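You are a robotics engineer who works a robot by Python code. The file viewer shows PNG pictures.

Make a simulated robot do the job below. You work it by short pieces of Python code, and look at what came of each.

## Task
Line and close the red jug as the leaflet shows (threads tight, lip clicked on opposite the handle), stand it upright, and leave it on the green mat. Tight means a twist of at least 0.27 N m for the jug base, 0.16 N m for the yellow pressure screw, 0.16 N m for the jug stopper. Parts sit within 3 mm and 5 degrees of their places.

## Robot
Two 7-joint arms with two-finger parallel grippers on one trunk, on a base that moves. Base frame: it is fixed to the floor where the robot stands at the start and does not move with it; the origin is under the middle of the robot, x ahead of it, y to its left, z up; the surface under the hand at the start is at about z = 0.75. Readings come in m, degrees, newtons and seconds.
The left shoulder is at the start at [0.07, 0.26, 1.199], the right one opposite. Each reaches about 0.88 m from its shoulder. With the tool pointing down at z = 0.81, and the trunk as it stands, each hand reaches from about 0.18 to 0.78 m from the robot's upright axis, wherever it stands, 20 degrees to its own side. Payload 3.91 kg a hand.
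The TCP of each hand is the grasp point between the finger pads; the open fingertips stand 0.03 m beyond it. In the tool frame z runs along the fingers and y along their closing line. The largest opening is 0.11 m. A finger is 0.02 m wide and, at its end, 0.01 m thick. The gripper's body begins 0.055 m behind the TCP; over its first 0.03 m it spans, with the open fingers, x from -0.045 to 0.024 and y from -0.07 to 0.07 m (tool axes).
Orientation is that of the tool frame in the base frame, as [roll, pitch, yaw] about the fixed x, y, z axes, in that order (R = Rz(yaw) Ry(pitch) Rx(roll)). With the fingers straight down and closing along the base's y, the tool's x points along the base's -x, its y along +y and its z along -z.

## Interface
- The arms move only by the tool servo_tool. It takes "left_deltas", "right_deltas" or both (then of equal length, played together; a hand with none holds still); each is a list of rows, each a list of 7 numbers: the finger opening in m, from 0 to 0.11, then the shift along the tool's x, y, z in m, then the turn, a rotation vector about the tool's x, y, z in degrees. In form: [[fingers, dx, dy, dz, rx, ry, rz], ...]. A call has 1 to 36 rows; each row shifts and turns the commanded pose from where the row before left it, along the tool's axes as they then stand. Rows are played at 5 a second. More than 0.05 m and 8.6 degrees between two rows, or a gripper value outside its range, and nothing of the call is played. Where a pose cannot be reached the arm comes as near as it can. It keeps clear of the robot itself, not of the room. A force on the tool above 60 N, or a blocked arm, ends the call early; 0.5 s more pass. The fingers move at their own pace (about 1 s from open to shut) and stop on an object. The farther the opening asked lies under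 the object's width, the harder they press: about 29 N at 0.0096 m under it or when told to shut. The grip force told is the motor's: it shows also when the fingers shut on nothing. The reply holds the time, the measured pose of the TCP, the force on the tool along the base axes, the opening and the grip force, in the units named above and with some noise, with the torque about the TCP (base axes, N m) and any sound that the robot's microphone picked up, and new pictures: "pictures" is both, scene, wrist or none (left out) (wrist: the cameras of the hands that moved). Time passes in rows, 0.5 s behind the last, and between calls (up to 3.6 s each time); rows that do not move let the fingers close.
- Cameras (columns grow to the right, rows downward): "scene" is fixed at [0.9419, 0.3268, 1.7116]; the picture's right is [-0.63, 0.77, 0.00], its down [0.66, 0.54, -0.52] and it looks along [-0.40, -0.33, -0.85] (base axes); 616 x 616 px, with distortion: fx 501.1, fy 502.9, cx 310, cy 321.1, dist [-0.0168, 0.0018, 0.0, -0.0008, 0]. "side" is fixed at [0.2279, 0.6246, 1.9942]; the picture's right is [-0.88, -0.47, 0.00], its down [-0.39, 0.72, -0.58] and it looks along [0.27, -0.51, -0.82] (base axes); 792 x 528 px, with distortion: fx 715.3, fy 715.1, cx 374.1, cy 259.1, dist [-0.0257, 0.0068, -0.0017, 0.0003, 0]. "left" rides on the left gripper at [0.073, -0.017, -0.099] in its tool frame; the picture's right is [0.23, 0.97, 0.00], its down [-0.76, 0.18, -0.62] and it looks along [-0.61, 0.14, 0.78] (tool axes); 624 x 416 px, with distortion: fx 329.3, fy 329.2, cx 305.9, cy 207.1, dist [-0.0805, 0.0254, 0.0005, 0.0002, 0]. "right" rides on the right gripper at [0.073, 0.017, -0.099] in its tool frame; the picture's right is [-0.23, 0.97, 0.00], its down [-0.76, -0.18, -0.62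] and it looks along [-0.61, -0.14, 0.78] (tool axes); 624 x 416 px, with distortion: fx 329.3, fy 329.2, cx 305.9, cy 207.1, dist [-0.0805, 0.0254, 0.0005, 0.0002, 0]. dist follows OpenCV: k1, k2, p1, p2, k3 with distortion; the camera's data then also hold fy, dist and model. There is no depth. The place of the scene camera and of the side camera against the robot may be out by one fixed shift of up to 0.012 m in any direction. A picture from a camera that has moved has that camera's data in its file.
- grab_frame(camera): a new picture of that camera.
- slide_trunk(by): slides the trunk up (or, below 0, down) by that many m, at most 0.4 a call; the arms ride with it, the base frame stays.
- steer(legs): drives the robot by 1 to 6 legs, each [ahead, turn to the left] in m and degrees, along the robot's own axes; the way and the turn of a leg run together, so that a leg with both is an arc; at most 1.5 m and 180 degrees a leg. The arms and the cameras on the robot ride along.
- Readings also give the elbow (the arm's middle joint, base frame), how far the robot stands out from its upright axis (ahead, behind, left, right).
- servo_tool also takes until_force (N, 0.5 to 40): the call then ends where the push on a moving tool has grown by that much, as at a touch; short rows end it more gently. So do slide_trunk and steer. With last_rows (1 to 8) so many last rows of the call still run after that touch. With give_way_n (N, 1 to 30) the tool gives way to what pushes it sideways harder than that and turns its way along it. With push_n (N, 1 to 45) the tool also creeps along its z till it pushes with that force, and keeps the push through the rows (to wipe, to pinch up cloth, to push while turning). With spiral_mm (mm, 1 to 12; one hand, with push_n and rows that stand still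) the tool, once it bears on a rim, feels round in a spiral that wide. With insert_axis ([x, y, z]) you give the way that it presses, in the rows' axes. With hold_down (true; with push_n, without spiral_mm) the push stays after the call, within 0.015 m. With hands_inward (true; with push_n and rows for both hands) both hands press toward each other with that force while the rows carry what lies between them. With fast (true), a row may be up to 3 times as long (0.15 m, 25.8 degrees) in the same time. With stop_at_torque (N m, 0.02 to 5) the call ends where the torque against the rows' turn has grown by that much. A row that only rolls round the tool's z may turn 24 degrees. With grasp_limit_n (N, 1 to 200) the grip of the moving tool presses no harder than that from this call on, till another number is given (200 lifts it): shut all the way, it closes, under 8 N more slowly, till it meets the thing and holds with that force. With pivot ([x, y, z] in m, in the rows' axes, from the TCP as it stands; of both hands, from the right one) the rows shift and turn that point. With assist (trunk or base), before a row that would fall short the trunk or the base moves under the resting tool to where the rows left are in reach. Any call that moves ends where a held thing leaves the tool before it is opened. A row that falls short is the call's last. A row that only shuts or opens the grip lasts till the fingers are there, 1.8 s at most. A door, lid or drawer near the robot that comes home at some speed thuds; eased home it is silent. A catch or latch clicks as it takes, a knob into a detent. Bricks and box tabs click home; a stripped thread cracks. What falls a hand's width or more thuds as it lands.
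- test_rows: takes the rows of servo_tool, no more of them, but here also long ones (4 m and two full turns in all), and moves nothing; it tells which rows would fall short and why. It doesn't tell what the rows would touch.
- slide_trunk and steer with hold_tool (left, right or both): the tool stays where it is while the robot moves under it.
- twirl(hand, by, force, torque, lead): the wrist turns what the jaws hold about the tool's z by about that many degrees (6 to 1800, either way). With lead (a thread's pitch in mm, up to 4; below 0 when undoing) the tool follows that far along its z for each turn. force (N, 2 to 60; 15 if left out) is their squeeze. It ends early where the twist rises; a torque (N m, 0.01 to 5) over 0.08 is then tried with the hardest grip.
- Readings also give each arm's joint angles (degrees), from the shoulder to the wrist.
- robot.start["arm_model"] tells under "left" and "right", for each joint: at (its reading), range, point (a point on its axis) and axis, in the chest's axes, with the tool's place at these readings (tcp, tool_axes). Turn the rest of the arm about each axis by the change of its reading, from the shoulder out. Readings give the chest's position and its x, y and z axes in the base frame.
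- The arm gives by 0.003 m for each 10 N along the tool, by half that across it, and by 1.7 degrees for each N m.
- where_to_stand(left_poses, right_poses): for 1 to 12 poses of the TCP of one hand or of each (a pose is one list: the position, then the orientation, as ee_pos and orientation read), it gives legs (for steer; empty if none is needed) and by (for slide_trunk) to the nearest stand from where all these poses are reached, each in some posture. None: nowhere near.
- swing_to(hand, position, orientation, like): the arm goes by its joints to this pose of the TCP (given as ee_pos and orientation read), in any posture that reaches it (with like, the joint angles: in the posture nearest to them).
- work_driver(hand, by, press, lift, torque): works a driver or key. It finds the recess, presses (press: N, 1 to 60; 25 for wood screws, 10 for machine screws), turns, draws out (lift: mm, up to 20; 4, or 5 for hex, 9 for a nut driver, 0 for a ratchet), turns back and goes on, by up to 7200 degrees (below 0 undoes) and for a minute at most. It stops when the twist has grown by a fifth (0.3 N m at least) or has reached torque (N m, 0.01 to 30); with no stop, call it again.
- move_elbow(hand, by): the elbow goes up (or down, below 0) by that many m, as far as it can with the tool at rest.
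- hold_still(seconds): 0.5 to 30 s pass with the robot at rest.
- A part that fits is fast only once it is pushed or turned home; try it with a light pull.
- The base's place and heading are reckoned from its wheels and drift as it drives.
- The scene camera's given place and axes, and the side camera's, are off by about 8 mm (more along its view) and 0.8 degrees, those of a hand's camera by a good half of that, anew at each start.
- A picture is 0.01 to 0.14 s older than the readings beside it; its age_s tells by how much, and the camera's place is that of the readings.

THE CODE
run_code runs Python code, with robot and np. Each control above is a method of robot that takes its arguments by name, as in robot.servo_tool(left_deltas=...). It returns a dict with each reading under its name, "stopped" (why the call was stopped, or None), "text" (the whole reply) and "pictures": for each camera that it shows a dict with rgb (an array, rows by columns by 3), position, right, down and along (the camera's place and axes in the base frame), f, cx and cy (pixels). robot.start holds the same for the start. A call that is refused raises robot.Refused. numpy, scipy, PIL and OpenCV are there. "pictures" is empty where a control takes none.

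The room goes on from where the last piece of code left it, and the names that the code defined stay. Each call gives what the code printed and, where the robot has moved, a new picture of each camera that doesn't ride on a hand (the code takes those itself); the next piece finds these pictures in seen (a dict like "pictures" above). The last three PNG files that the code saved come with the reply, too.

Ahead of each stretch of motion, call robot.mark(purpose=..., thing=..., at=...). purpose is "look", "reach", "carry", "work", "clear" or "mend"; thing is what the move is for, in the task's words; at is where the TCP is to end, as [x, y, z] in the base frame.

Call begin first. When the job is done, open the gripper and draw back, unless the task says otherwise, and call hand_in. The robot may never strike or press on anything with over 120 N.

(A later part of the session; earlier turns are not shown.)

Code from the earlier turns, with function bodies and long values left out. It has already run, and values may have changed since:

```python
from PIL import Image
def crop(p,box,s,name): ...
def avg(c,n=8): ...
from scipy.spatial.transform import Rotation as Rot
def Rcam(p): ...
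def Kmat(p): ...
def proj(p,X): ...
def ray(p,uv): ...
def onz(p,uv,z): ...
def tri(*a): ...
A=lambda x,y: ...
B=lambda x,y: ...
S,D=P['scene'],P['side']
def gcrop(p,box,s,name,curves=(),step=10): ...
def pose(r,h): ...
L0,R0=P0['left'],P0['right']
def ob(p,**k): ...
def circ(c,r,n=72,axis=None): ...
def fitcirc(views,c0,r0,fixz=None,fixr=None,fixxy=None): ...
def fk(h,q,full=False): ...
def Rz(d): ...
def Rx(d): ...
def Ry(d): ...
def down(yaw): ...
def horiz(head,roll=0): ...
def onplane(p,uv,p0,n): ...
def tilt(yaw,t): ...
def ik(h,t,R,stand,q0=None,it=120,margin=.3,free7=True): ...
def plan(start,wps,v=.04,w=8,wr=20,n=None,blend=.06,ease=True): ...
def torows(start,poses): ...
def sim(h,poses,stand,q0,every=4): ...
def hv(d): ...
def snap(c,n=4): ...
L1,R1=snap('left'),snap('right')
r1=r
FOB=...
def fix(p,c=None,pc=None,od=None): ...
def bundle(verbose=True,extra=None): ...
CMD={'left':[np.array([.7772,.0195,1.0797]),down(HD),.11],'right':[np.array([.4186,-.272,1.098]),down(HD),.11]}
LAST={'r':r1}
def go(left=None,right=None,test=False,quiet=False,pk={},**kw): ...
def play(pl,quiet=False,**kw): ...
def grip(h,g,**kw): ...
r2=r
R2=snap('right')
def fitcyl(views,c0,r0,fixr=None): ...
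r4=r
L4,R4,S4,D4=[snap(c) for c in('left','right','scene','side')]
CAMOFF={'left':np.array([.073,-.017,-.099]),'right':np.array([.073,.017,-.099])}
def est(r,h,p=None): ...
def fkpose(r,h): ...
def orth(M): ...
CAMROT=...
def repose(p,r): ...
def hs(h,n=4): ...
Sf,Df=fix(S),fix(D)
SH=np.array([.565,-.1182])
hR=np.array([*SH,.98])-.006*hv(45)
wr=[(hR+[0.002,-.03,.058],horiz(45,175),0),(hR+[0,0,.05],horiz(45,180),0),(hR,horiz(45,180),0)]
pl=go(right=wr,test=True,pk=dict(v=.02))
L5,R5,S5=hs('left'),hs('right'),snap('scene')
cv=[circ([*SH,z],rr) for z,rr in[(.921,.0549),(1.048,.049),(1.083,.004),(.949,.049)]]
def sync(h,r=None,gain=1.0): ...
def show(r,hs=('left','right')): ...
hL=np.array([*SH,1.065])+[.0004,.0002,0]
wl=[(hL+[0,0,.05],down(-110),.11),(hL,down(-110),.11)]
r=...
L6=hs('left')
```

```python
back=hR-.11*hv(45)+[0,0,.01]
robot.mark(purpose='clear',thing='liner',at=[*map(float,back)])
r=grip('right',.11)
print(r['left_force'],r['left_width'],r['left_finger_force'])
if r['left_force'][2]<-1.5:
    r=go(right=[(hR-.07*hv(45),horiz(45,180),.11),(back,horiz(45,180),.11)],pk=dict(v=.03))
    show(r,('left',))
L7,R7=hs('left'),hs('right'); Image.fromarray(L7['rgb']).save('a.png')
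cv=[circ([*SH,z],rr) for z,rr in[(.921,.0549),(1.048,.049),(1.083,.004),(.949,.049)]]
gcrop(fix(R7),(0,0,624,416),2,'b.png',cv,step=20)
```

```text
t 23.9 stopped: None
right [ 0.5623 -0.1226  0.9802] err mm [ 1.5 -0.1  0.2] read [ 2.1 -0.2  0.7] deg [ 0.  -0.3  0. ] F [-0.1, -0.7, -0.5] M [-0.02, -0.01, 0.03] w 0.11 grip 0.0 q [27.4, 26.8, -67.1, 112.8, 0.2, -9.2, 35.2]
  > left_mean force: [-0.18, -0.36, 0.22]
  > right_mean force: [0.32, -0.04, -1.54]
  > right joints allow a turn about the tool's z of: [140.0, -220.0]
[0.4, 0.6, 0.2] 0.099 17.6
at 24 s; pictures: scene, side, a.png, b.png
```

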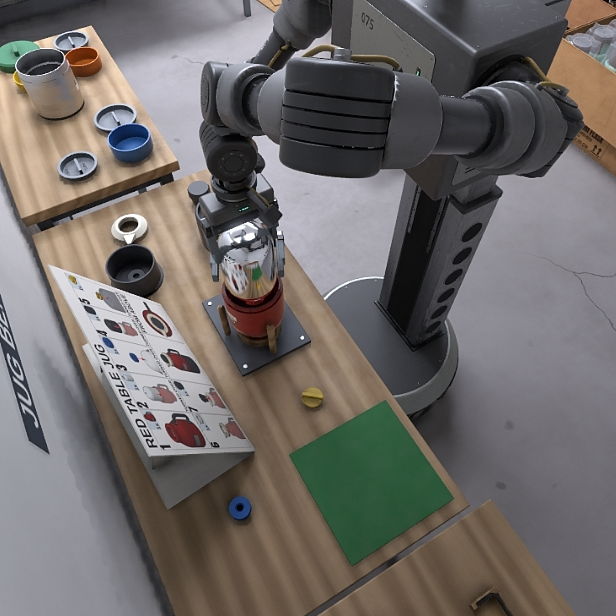

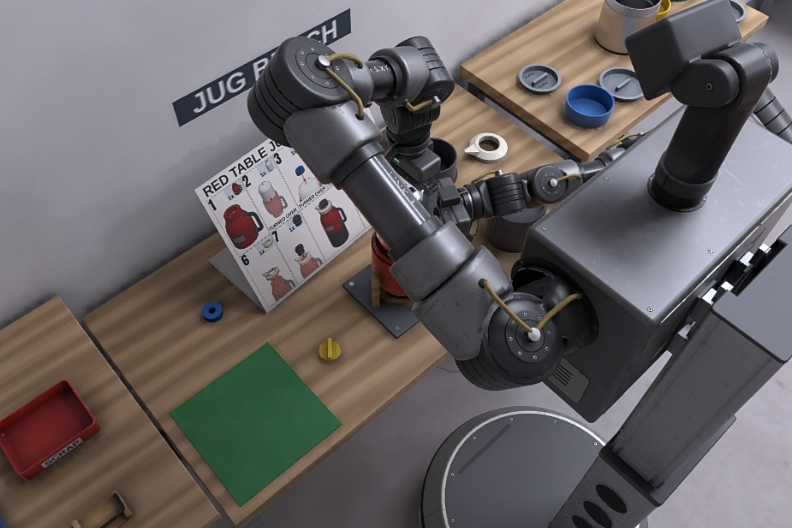

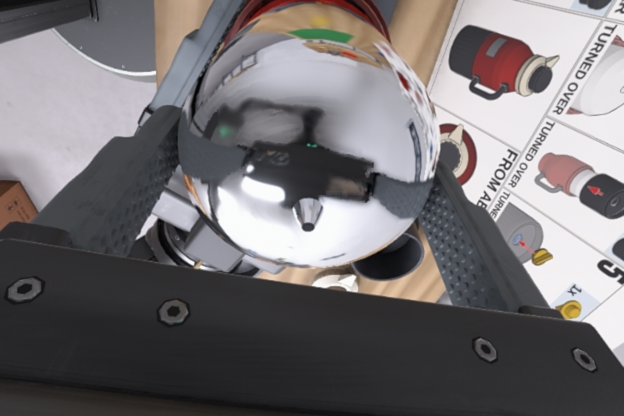

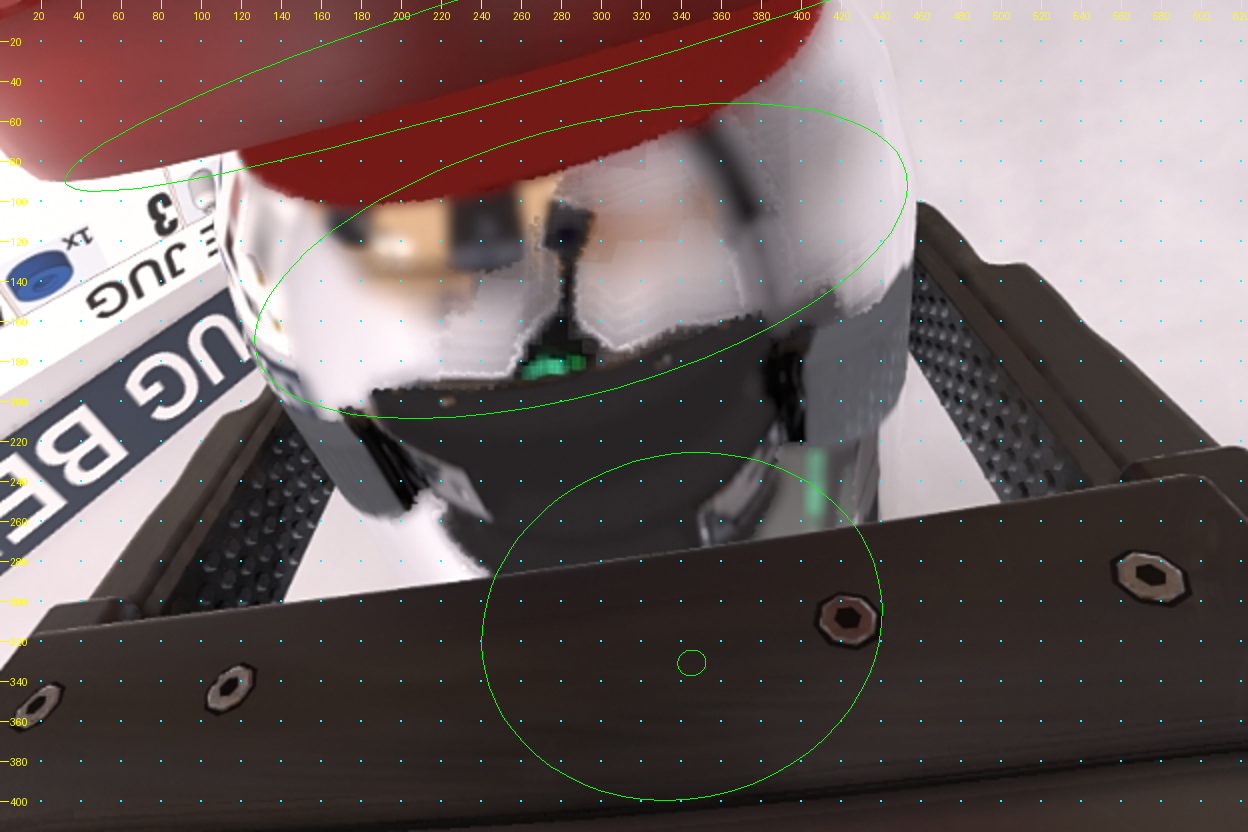

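```python
r=go(right=[(hR-.07*hv(45),horiz(45,180),.11),(back,horiz(45,180),.11)],left=[(CMD['left'][0],CMD['left'][1],0)],pk=dict(v=.03))
L7,R7=hs('left'),hs('right'); Image.fromarray(L7['rgb']).save('a.png')
gcrop(fix(R7),(0,0,624,416),2,'b.png',cv,step=20)
```

```text
t 26.1 stopped: None
left [ 0.5652 -0.1173  1.0648] err mm [-0.2  0.7 -0.2] read [-1.  -0.4 -0.4] deg [0.3 0.1 0.3] F [0.4, 0.7, -0.5] M [-0.01, 0.01, 0.02] w 0.099 grip 17.5 q [116.7, 6.5, -114.2, 112.1, -61.1, 17.3, 104.2]
right [ 0.4841 -0.1998  0.9889] err mm [ 1.1  0.4 -1.1] read [ 1.9 -1.4 -1.9] deg [-0.  -0.2  0. ] F [0.5, 0.1, -0.2] M [-0.02, 0.01, 0.0] w 0.11 grip 0.0 q [21.3, 43.8, -65.6, 125.4, 2.9, -4.3, 36.3]
  > left joints allow a turn about the tool's z of: [280.0, -70.0]
  > right joints allow a turn about the tool's z of: [130.0, -210.0]
at 26 s; pictures: scene, side, a.png, b.png
```

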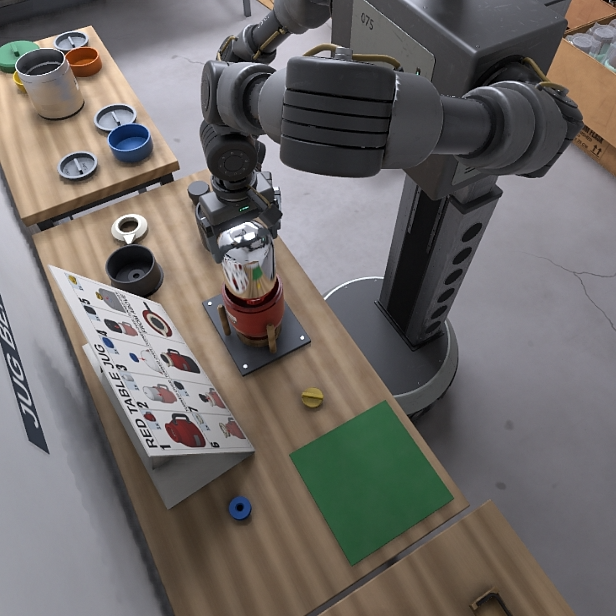

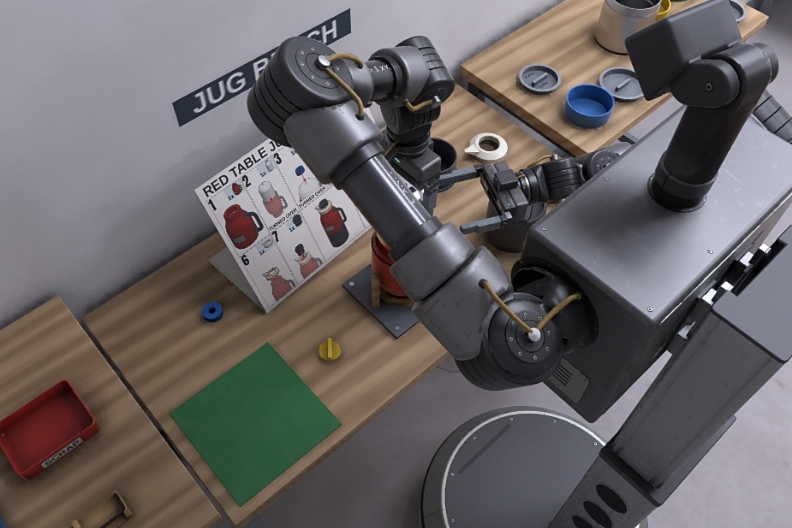

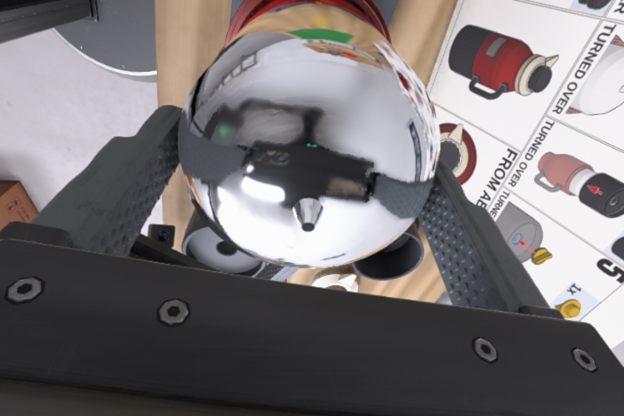

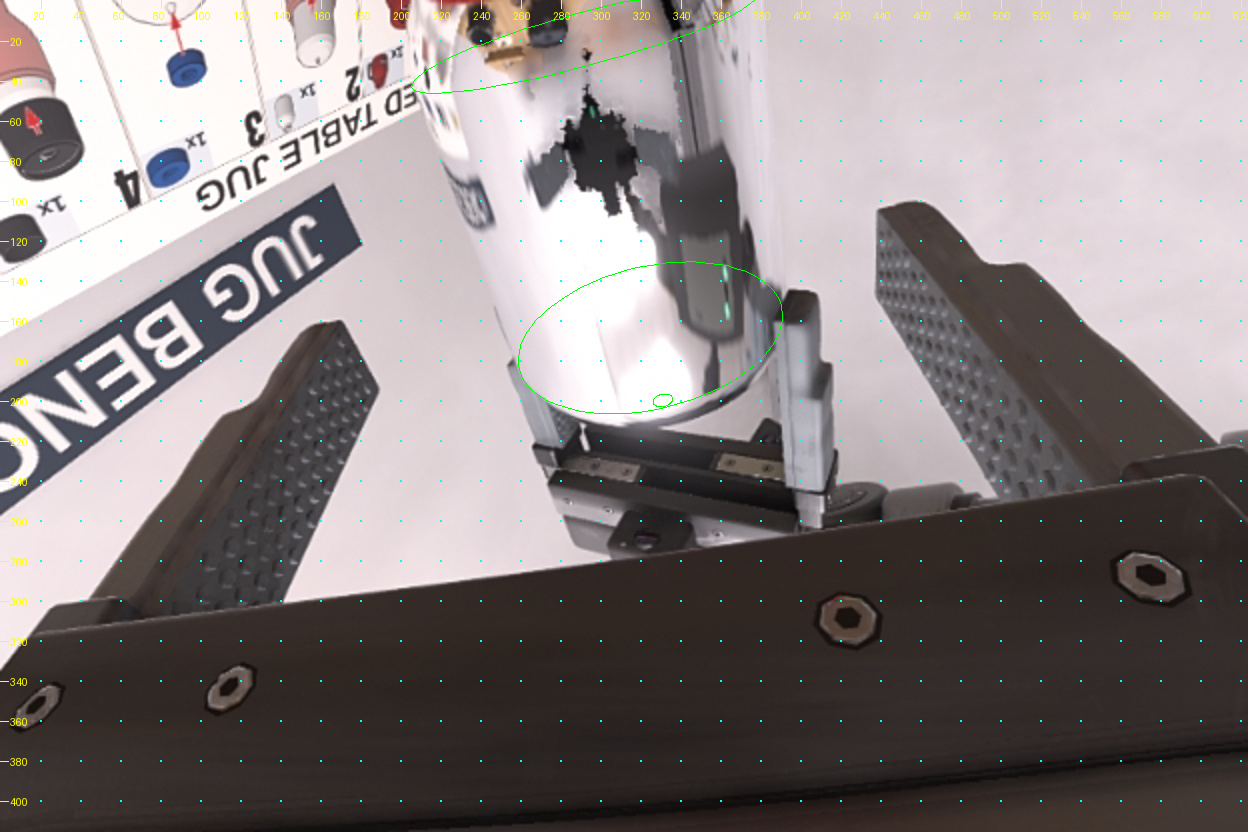

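```python
robot.mark(purpose='carry',thing='liner',at=[float(SH[0]),float(SH[1]),.963])
sync('left',gain=.6)
r=go(left=[([*SH,.99],down(-110),0)],pk=dict(v=.005,ease=False),until_force=5)
L8,R8,S8=hs('left'),hs('right'),snap('scene'); Image.fromarray(L8['rgb']).save('a.png')
dz=fkpose(r,'left')[0][2]-1.065
cv=[circ([*SH,z],rr) for z,rr in[(.921,.0549),(1.048+dz,.049),(1.083+dz,.004)]]
gcrop(fix(R8),(100,0,524,300),2,'b.png',cv,step=20); gcrop(fix(S8),(190,200,310,340),6,'c.png',cv)
```

```text
t 29.6 stopped: None
left [ 0.565  -0.1189  0.9903] err mm [ 0.  -0.7  0.3] read [ 1.  -0.2  0.7] deg [-0.2 -0.2 -0.2] F [-0.3, 0.1, -0.6] M [-0.01, -0.02, 0.02] w 0.099 grip 17.5 q [108.3, 4.5, -119.0, 110.4, -58.2, 7.8, 102.9]
  > left joints allow a turn about the tool's z of: [280.0, -70.0]
at 30 s; pictures: scene, side, a.png, b.png, c.png
```

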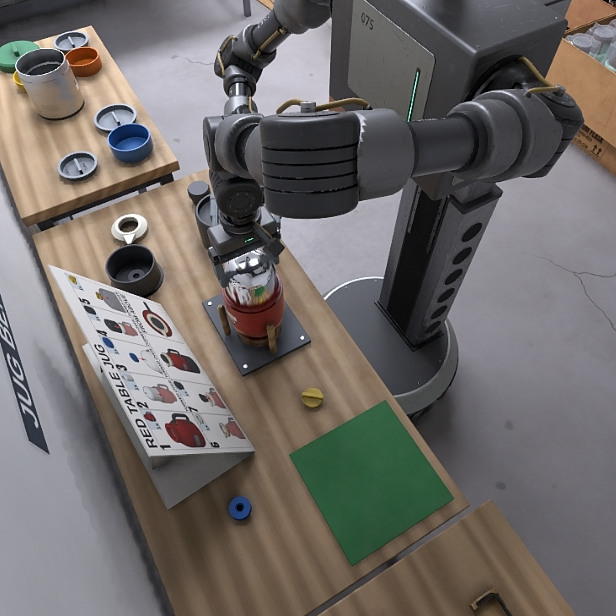

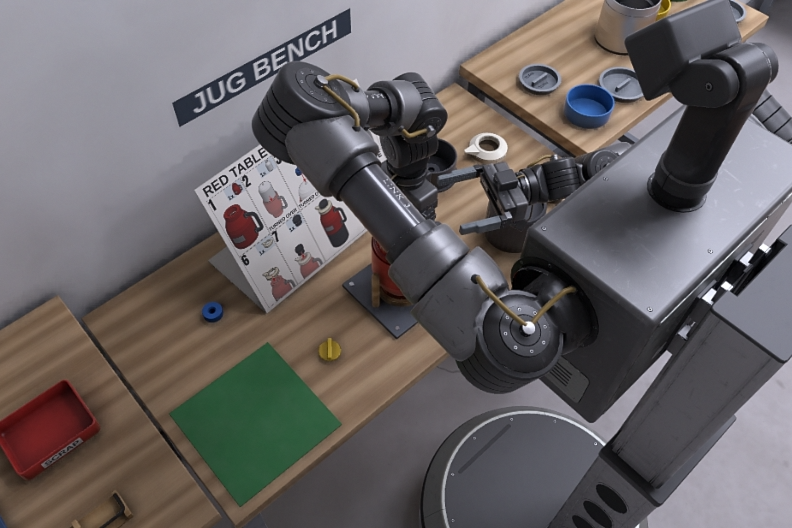

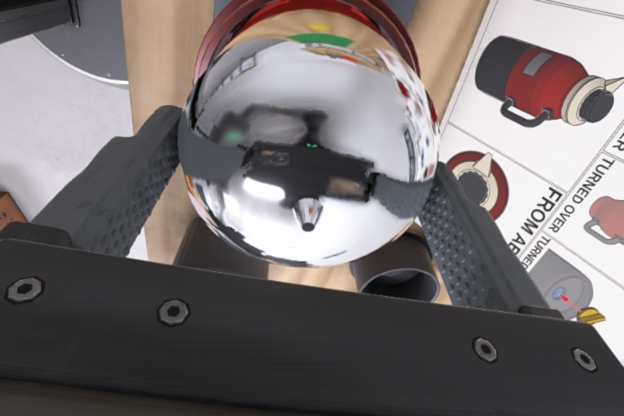

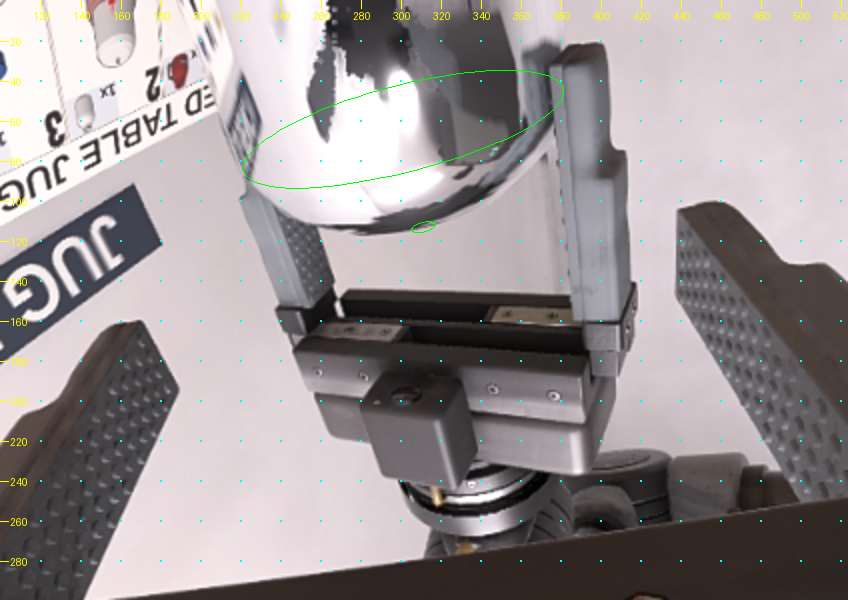

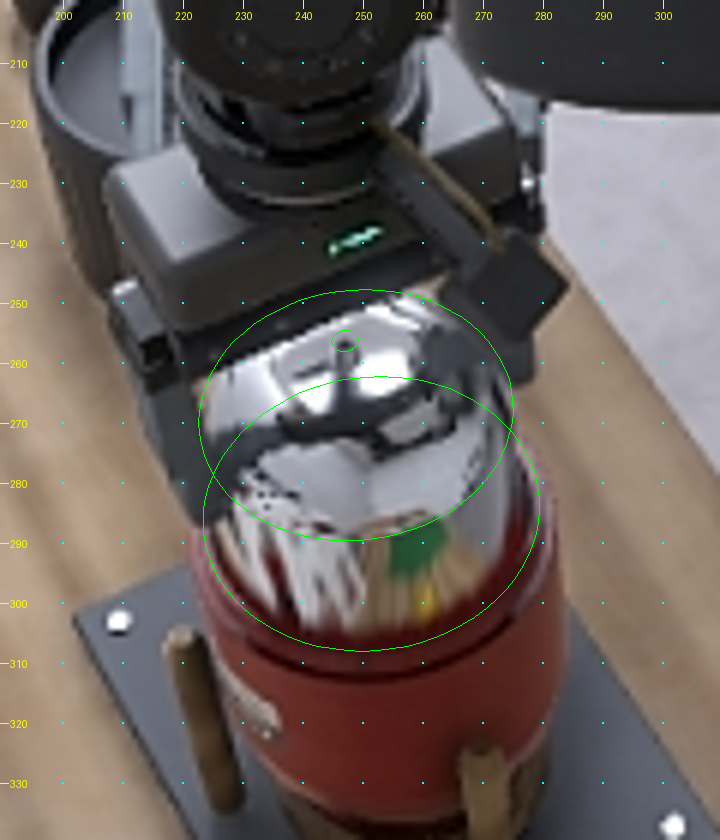

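```python
r=go(left=[([*SH,.959],down(-110),0)],pk=dict(v=.0025,ease=False),until_force=4)
print(r['text'])
L9,R9=hs('left'),hs('right'); Image.fromarray(np.vstack([L8['rgb'],L9['rgb']])).save('a.png')
```

```text
t 32.4 stopped: None
left [ 0.566  -0.1181  0.9627] err mm [1.  0.1 3.7] read [ 1.  -1.   2.7] deg [-0.1 -0.2 -0.2] F [0.7, -0.1, 2.5] M [-0.03, 0.02, 0.01] w 0.099 grip 17.4 q [104.7, 3.9, -120.6, 108.7, -57.6, 4.8, 101.7]
  > left joints allow a turn about the tool's z of: [280.0, -70.0]
time: 32.4
left_ee_pos: [0.566, -0.1192, 0.9617]
left_orientation: [179.8, 0.2, 69.8]
left_force: [0.7, -0.1, 2.5]
left_moment: [-0.03, 0.02, 0.01]
left_width: 0.099
left_finger_force: 17.4
left_joint angles: [104.7, 3.9, -120.6, 108.7, -57.6, 4.8, 101.7]
left_elbow: [0.6255, 0.074, 1.3488]
right_ee_pos: [0.4847, -0.2015, 0.9884]
right_orientation: [-63.1, 89.7, -18.0]
right_force: [0.1, -0.3, -0.3]
right_moment: [-0.02, 0.03, 0.0]
right_width: 0.11
right_finger_force: 0.1
right_joint angles: [21.3, 43.8, -65.6, 125.4, 2.9, -4.3, 36.2]
right_elbow: [0.1345, -0.5566, 1.0012]
left joints allow a turn about the tool's z of: [280.0, -70.0]
trunk travel left (down, up): [-0.779, 0.161]
robot x, y, heading: [0.1256, -0.0201, -19.6]
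stands out: [0.512, 0.284, 0.335, 0.578]
chest position: [0.1257, -0.0217, 1.2699]
chest axes: [[0.9417, -0.3363, -0.0001], [0.3363, 0.9417, 0.0001], [0.0001, -0.0002, 1.0]]
at 32 s; pictures: scene, side, a.png
```

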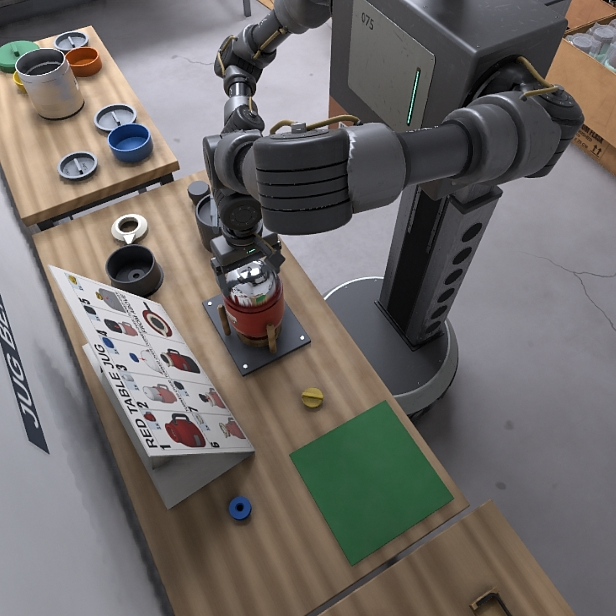

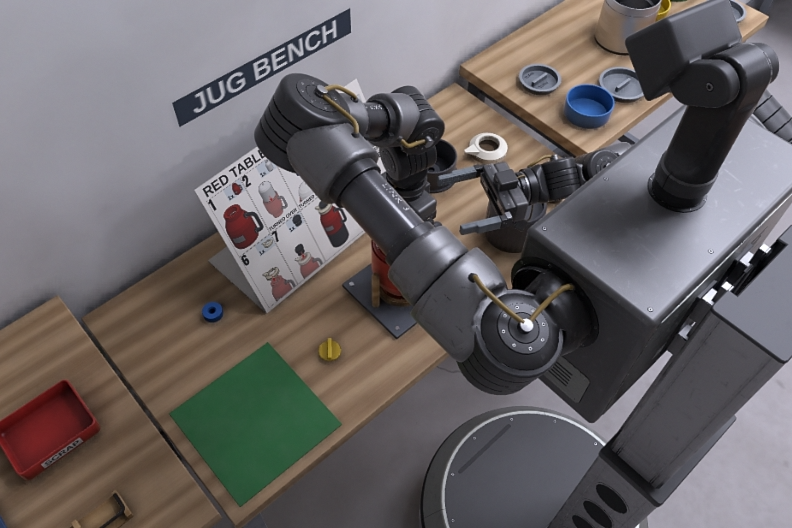

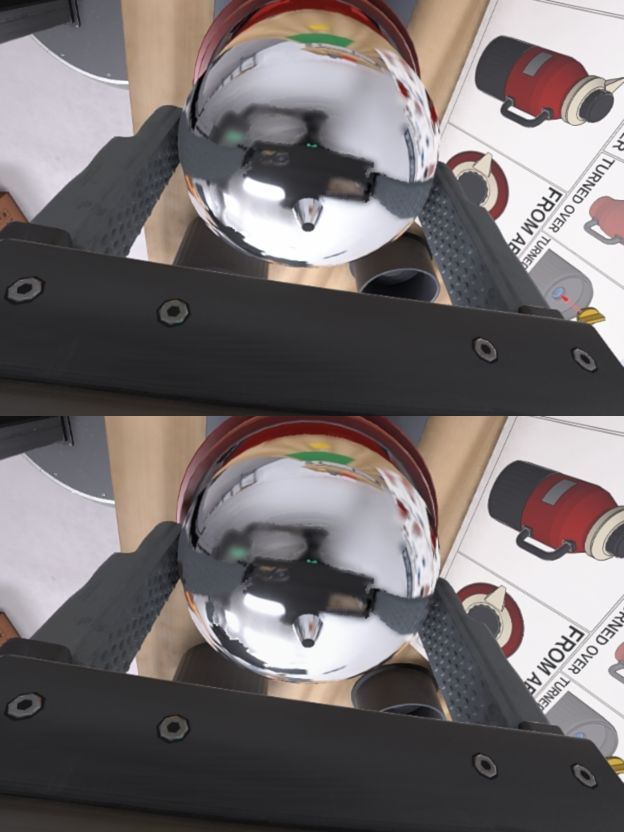

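```python
robot.mark(purpose='clear',thing='liner',at=[float(SH[0]),float(SH[1]),1.03])
r=play({'left':[(np.array([*SH,.9615]),down(-110),0),(np.array([*SH,.9615]),down(-110),.11)]})
BL=np.array([.8705,.119]); RB=tilt(-45,35)
gB=np.array([*BL,.7835])-.009*hv(-45)
robot.mark(purpose='reach',thing='blue pad',at=[*map(float,gB)])
wl=[([*SH,1.03],down(-110),.11),([.585,-.07,1.035],down(-105),.10),([.74,.13,.91],tilt(-60,26),.065),(gB-.03*RB[:,2]+[0,0,.02],RB,.062)]
pl=go(left=wl,test=True)
for t,R,g_ in pl['left'][:6]: print(t,g_)
```

```text
t 33.7 stopped: None
left [ 0.5658 -0.1175  0.9635] err mm [0.8 0.7 2. ] read [-0.1  0.7  0.5] deg [-0.1 -0.2 -0.3] F [-0.5, -0.4, -1.0] M [-0.03, -0.02, 0.01] w 0.1103 grip 0.0 q [104.8, 4.0, -120.5, 108.9, -57.7, 4.8, 101.7]
  > left joints allow a turn about the tool's z of: [280.0, -70.0]
16 rows every row is in reach
[ 0.5651 -0.1179  0.9708] 0.11
[ 0.5662 -0.1153  0.9973] 0.11
[ 0.5721 -0.102   1.022 ] 0.10829435999050156
[ 0.5854 -0.0757  1.0278] 0.10090823025569388
[ 0.6041 -0.0464  1.0186] 0.09578850114427867
[ 0.6249 -0.0185  1.0027] 0.09098653145848055
at 34 s; pictures: scene, side
```

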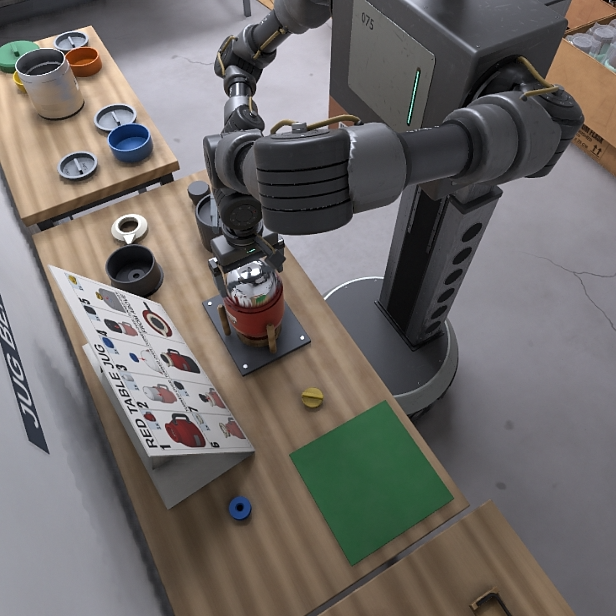

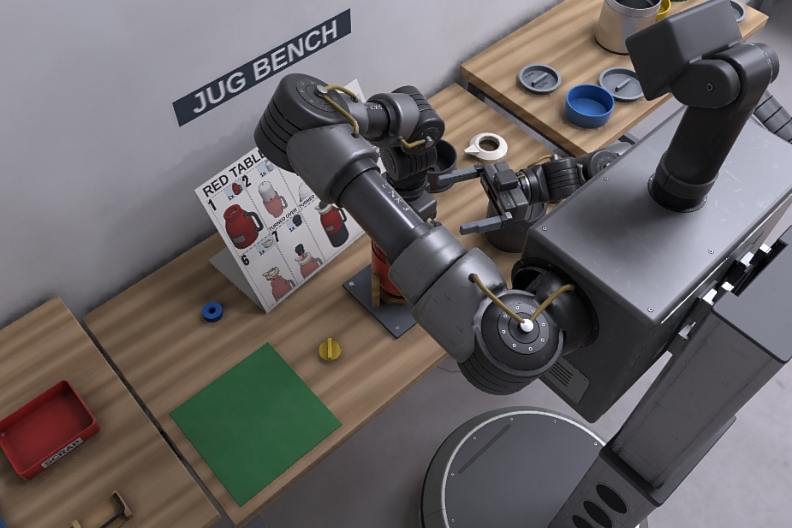

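```python
L10=hs('left')
sync('left')
r=go(left=wl)
L11,R11,S11,D11=hs('left'),hs('right'),snap('scene',8),snap('side',8)
gcrop(fix(L11),(120,20,500,300),3,'a.png',[circ([*BL,.767],.0204),circ([*BL,.7505],.0204)],step=20)
cv=[circ([*SH,z],rr) for z,rr in[(.921,.0549),(.9707,.0055),(.9807,.003)]]
gcrop(fix(R11),(180,0,420,140),5,'b.png',cv,step=10)
a=gcrop(fix(S11),(215,250,290,320),8,'c.png',cv); b=gcrop(fix(D11),(365,200,440,270),8,'c.png',cv)
Image.fromarray(np.hstack([np.array(a),np.array(b)])).save('c.png')
print(np.abs(L10['rgb'][190:240,280:335].astype(int)-L9['rgb'][190:240,280:335]).mean())
```

```text
t 37.5 stopped: None
left [0.8505 0.1369 0.8252] err mm [-1.5 -0.6 -2.8] read [-2.6  0.8 -1.6] deg [-0.2  0.3  0. ] F [0.8, -0.1, 0.8] M [0.01, -0.02, -0.05] w 0.0612 grip 0.0 q [76.9, 49.9, -118.3, 78.7, -16.0, -3.8, 93.7]
  > left joints allow a turn about the tool's z of: [280.0, -90.0]
26.681818181818183
at 37 s; pictures: scene, side, a.png, b.png, c.png
```

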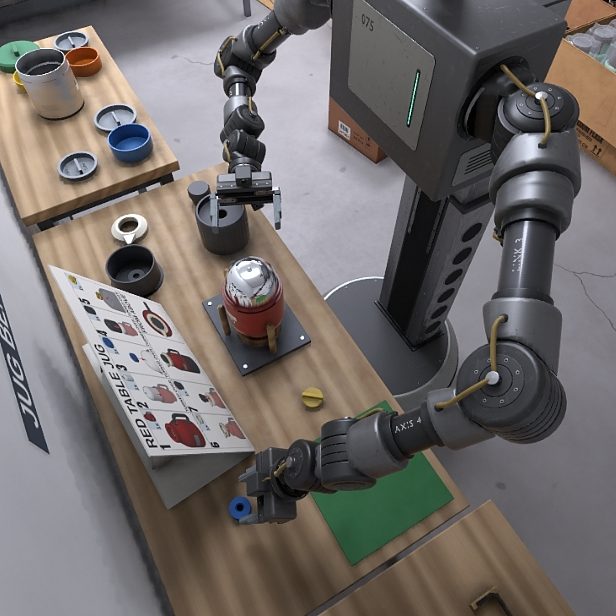

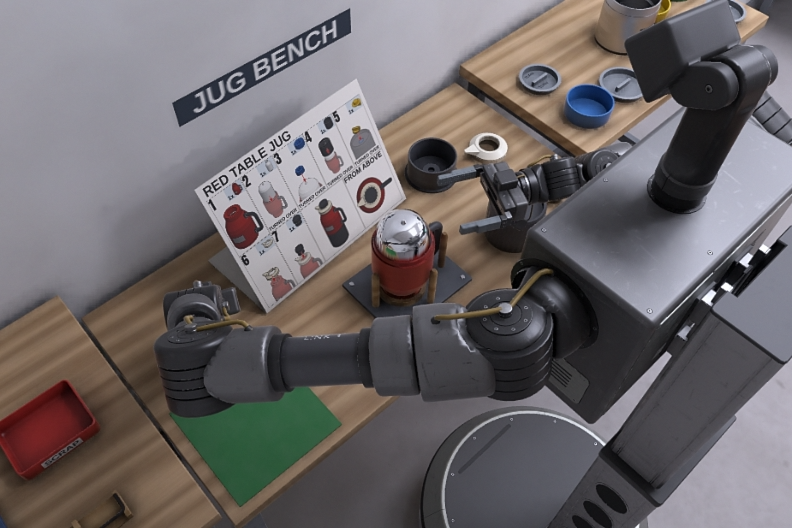

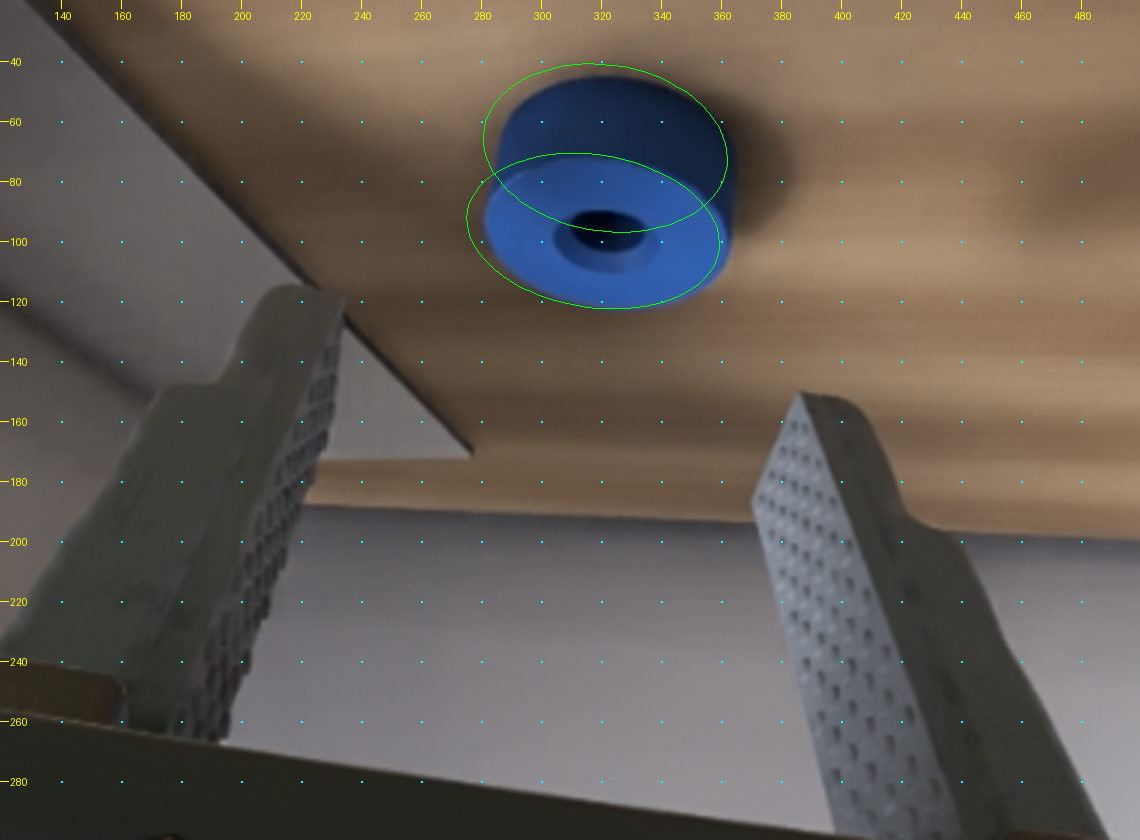

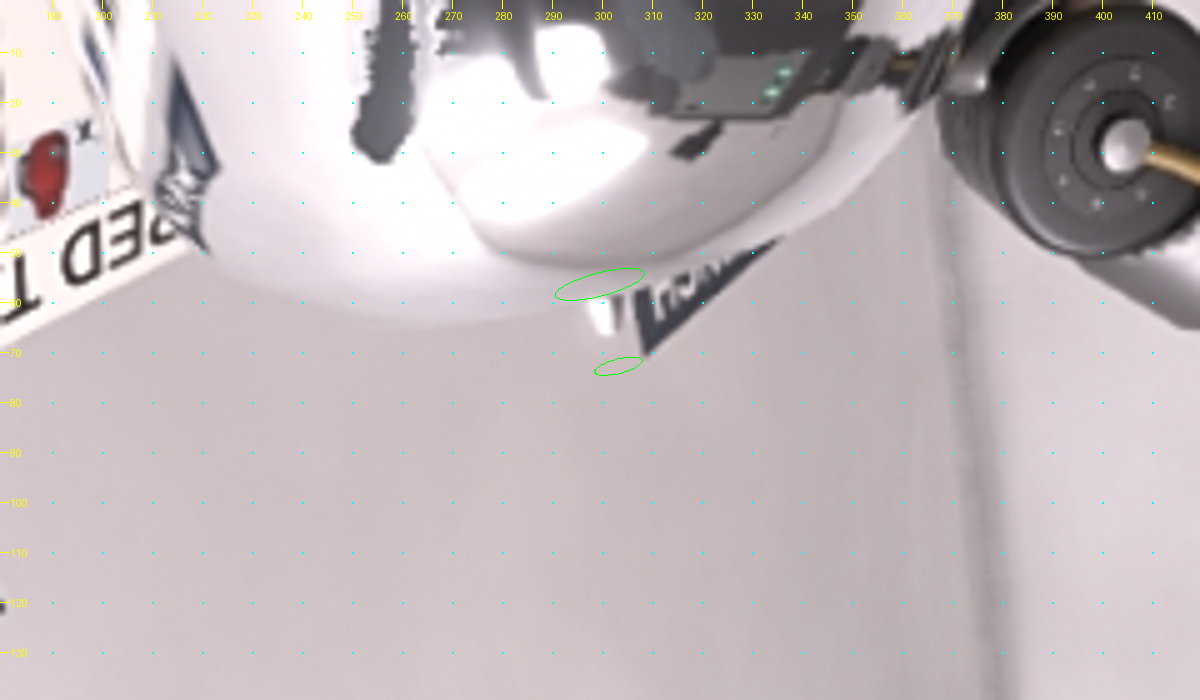

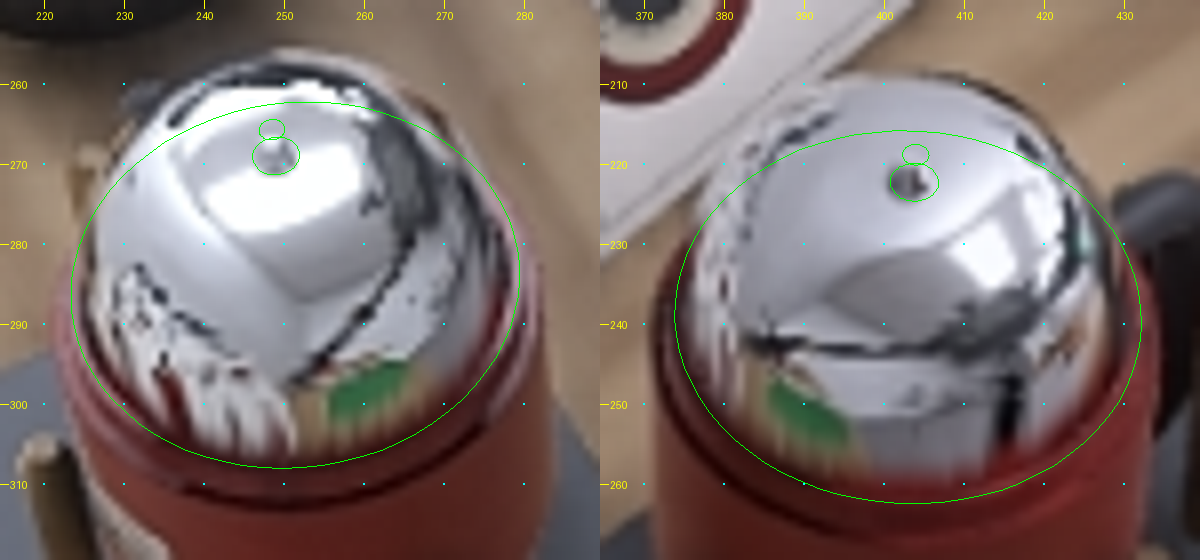

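```python
Image.fromarray(np.hstack([L9['rgb'][0:300,170:450],L10['rgb'][0:300,170:450]])).resize((1120,600),Image.BICUBIC).save('a.png')
print(fitcirc([(fix(L11),[(280.7,93),(363,101),(315,71.5),(328,123),(292,112),(352,85),(290,78),(355,116)]),(Sf,[(228.4,507),(250.5,507),(239.5,495.6),(239.3,518.7)]),(fix(L1),[(380.3,101),(411.6,97),(398,84),(394,114.7)])],[*BL,.766],.02))
print(fitcirc([(fix(L11),[(286.5,66),(297,51),(322,44.5),(348,51),(364.5,73)])],[*BL,.75],.02,fixr=.02))
print('pip',tri((fix(R11),(301.3,66)),(fix(S11),(248.3,267)),(fix(D11),(403.3,220.7))))
```

```text
(array([0.8724, 0.1202, 0.7666, 0.0201]), 0.6574542464550027)
(array([0.8744, 0.1189, 0.7488, 0.02  ]), 0.1123349338452099)
pip (array([ 0.5656, -0.1179,  0.9766]), [7.113234365209624e-05, 0.000855493640506852, 0.0009124040948488948])
at 37 s; pictures: a.png
```

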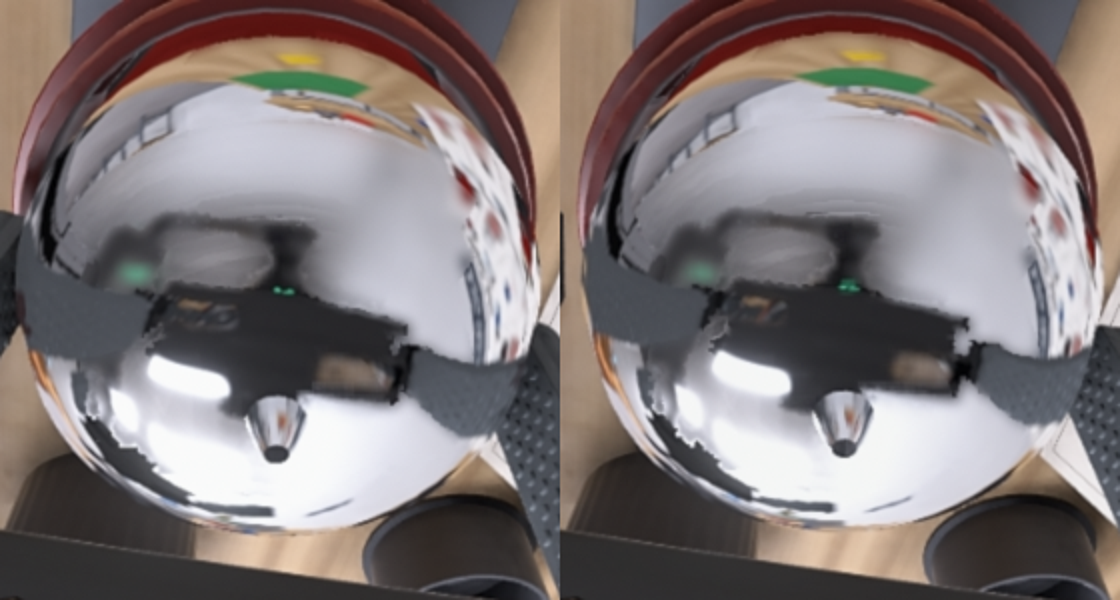

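```python
BL=np.array([.8726,.1202]); gB=np.array([*BL,.7835])-.010*hv(-45)
sync('left')
r=go(left=[(gB,RB,.058)],pk=dict(v=.02))
L12=hs('left')
r=grip('left',0,grasp_limit_n=14)
L13=hs('left')
gcrop(fix(L13),(170,60,450,260),4,'a.png',[circ([*BL,.7666],.02),circ([*BL,.7505],.02)],step=10)
```

```text
t 38.7 stopped: None
left [0.8662 0.1271 0.784 ] err mm [ 0.7 -0.1  0.5] read [-0.4  0.1  0.7] deg [ 0.1 -0.   0. ] F [-0.1, 0.5, -0.3] M [0.03, -0.02, 0.02] w 0.058 grip 0.0 q [71.1, 44.2, -117.0, 67.9, -12.9, -0.3, 92.5]
  > left joints allow a turn about the tool's z of: [280.0, -360.0]
t 40.1 stopped: None
left [0.8644 0.1272 0.7841] err mm [-1.1 -0.1  0.6] read [-0.1  0.5  0.6] deg [ 0.   0.  -0.1] F [0.5, -0.2, 0.2] M [-0.01, 0.0, 0.02] w 0.0394 grip 13.3 q [71.7, 43.8, -118.9, 67.7, -11.7, 0.1, 93.5]
  > left_mean force: [0.29, -0.12, 0.0]
  > right_mean force: [0.15, 0.03, 0.12]
  > left joints allow a turn about the tool's z of: [280.0, -360.0]
at 40 s; pictures: scene, side, a.png
```

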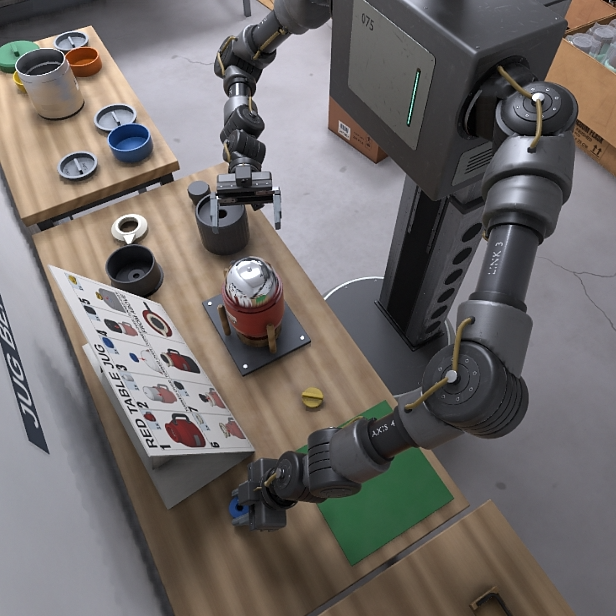

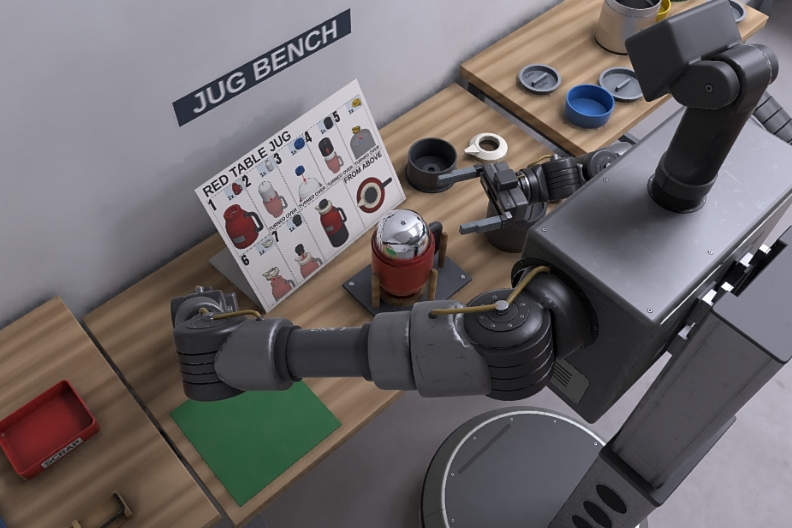

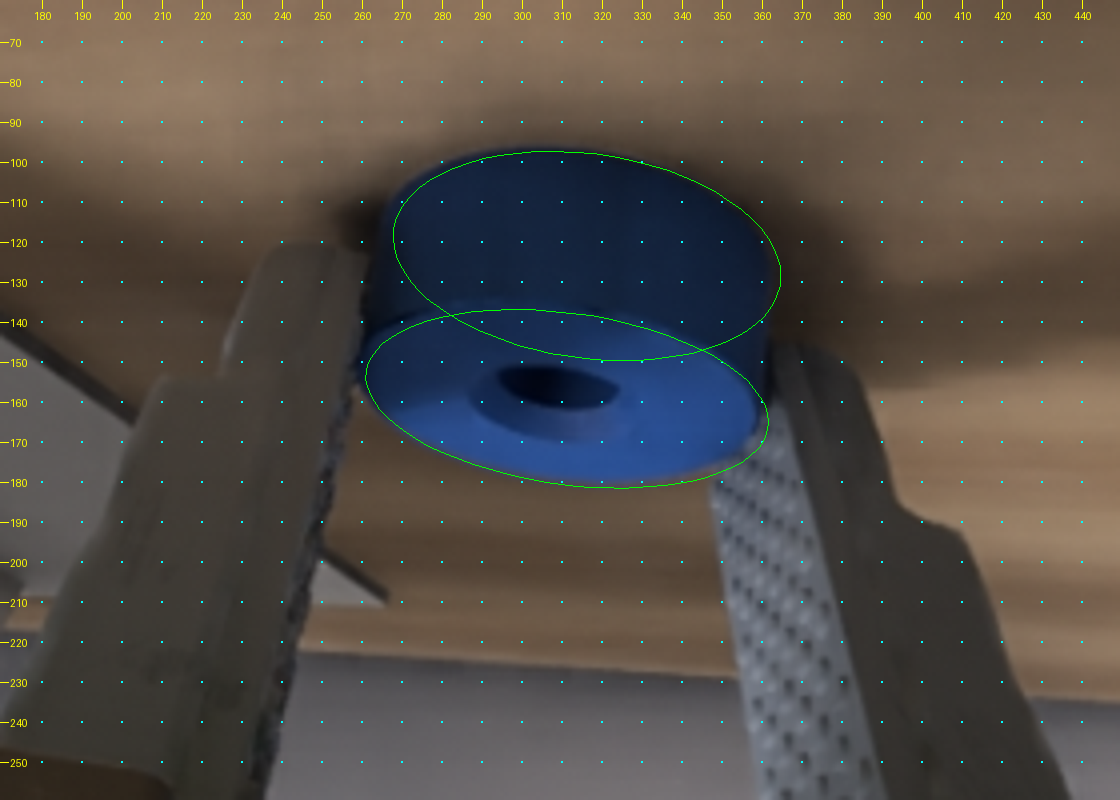

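```python
PIP=np.array([.5656,-.118]); RB2=tilt(-55,35)
aB=np.array([*PIP,1.018])-.010*hv(-55)
robot.mark(purpose='carry',thing='blue pad',at=[float(aB[0]),float(aB[1]),1.002])
wl=[(gB+[-.015,.012,.05],RB,0),([.73,.09,.95],tilt(-48,35),0),(aB+[.015,.02,.03],RB2,0),(aB,RB2,0)]
r=go(left=wl)
L14,R14,S14=hs('left'),hs('right'),snap('scene',8)
t,R=fkpose(r,'left'); pb=t+.01*hv(-55)+[0,0,-.0333]; print(pb)
cv=[circ(pb,.02),circ(pb+[0,0,.016],.02),circ([*PIP,.9766],.002)]
gcrop(fix(L14),(170,20,450,220),4,'a.png',cv,step=10); gcrop(fix(R14),(240,30,390,150),6,'b.png',cv,step=10); gcrop(fix(S14),(215,235,290,305),9,'c.png',cv)
```

```text
t 43.7 stopped: None
left [ 0.5599 -0.1085  1.0151] err mm [ 0.   1.3 -2.9] read [ 0.3 -0.4 -2.3] deg [ 0.4 -0.2  0.3] F [0.8, 0.4, -0.7] M [0.02, -0.01, -0.02] w 0.0394 grip 13.4 q [105.6, 13.6, -116.5, 135.7, -58.0, -39.3, 170.1]
  > left joints allow a turn about the tool's z of: [340.0, 0.0]
[ 0.5656 -0.1167  0.9818]
at 44 s; pictures: scene, side, a.png, b.png, c.png
```

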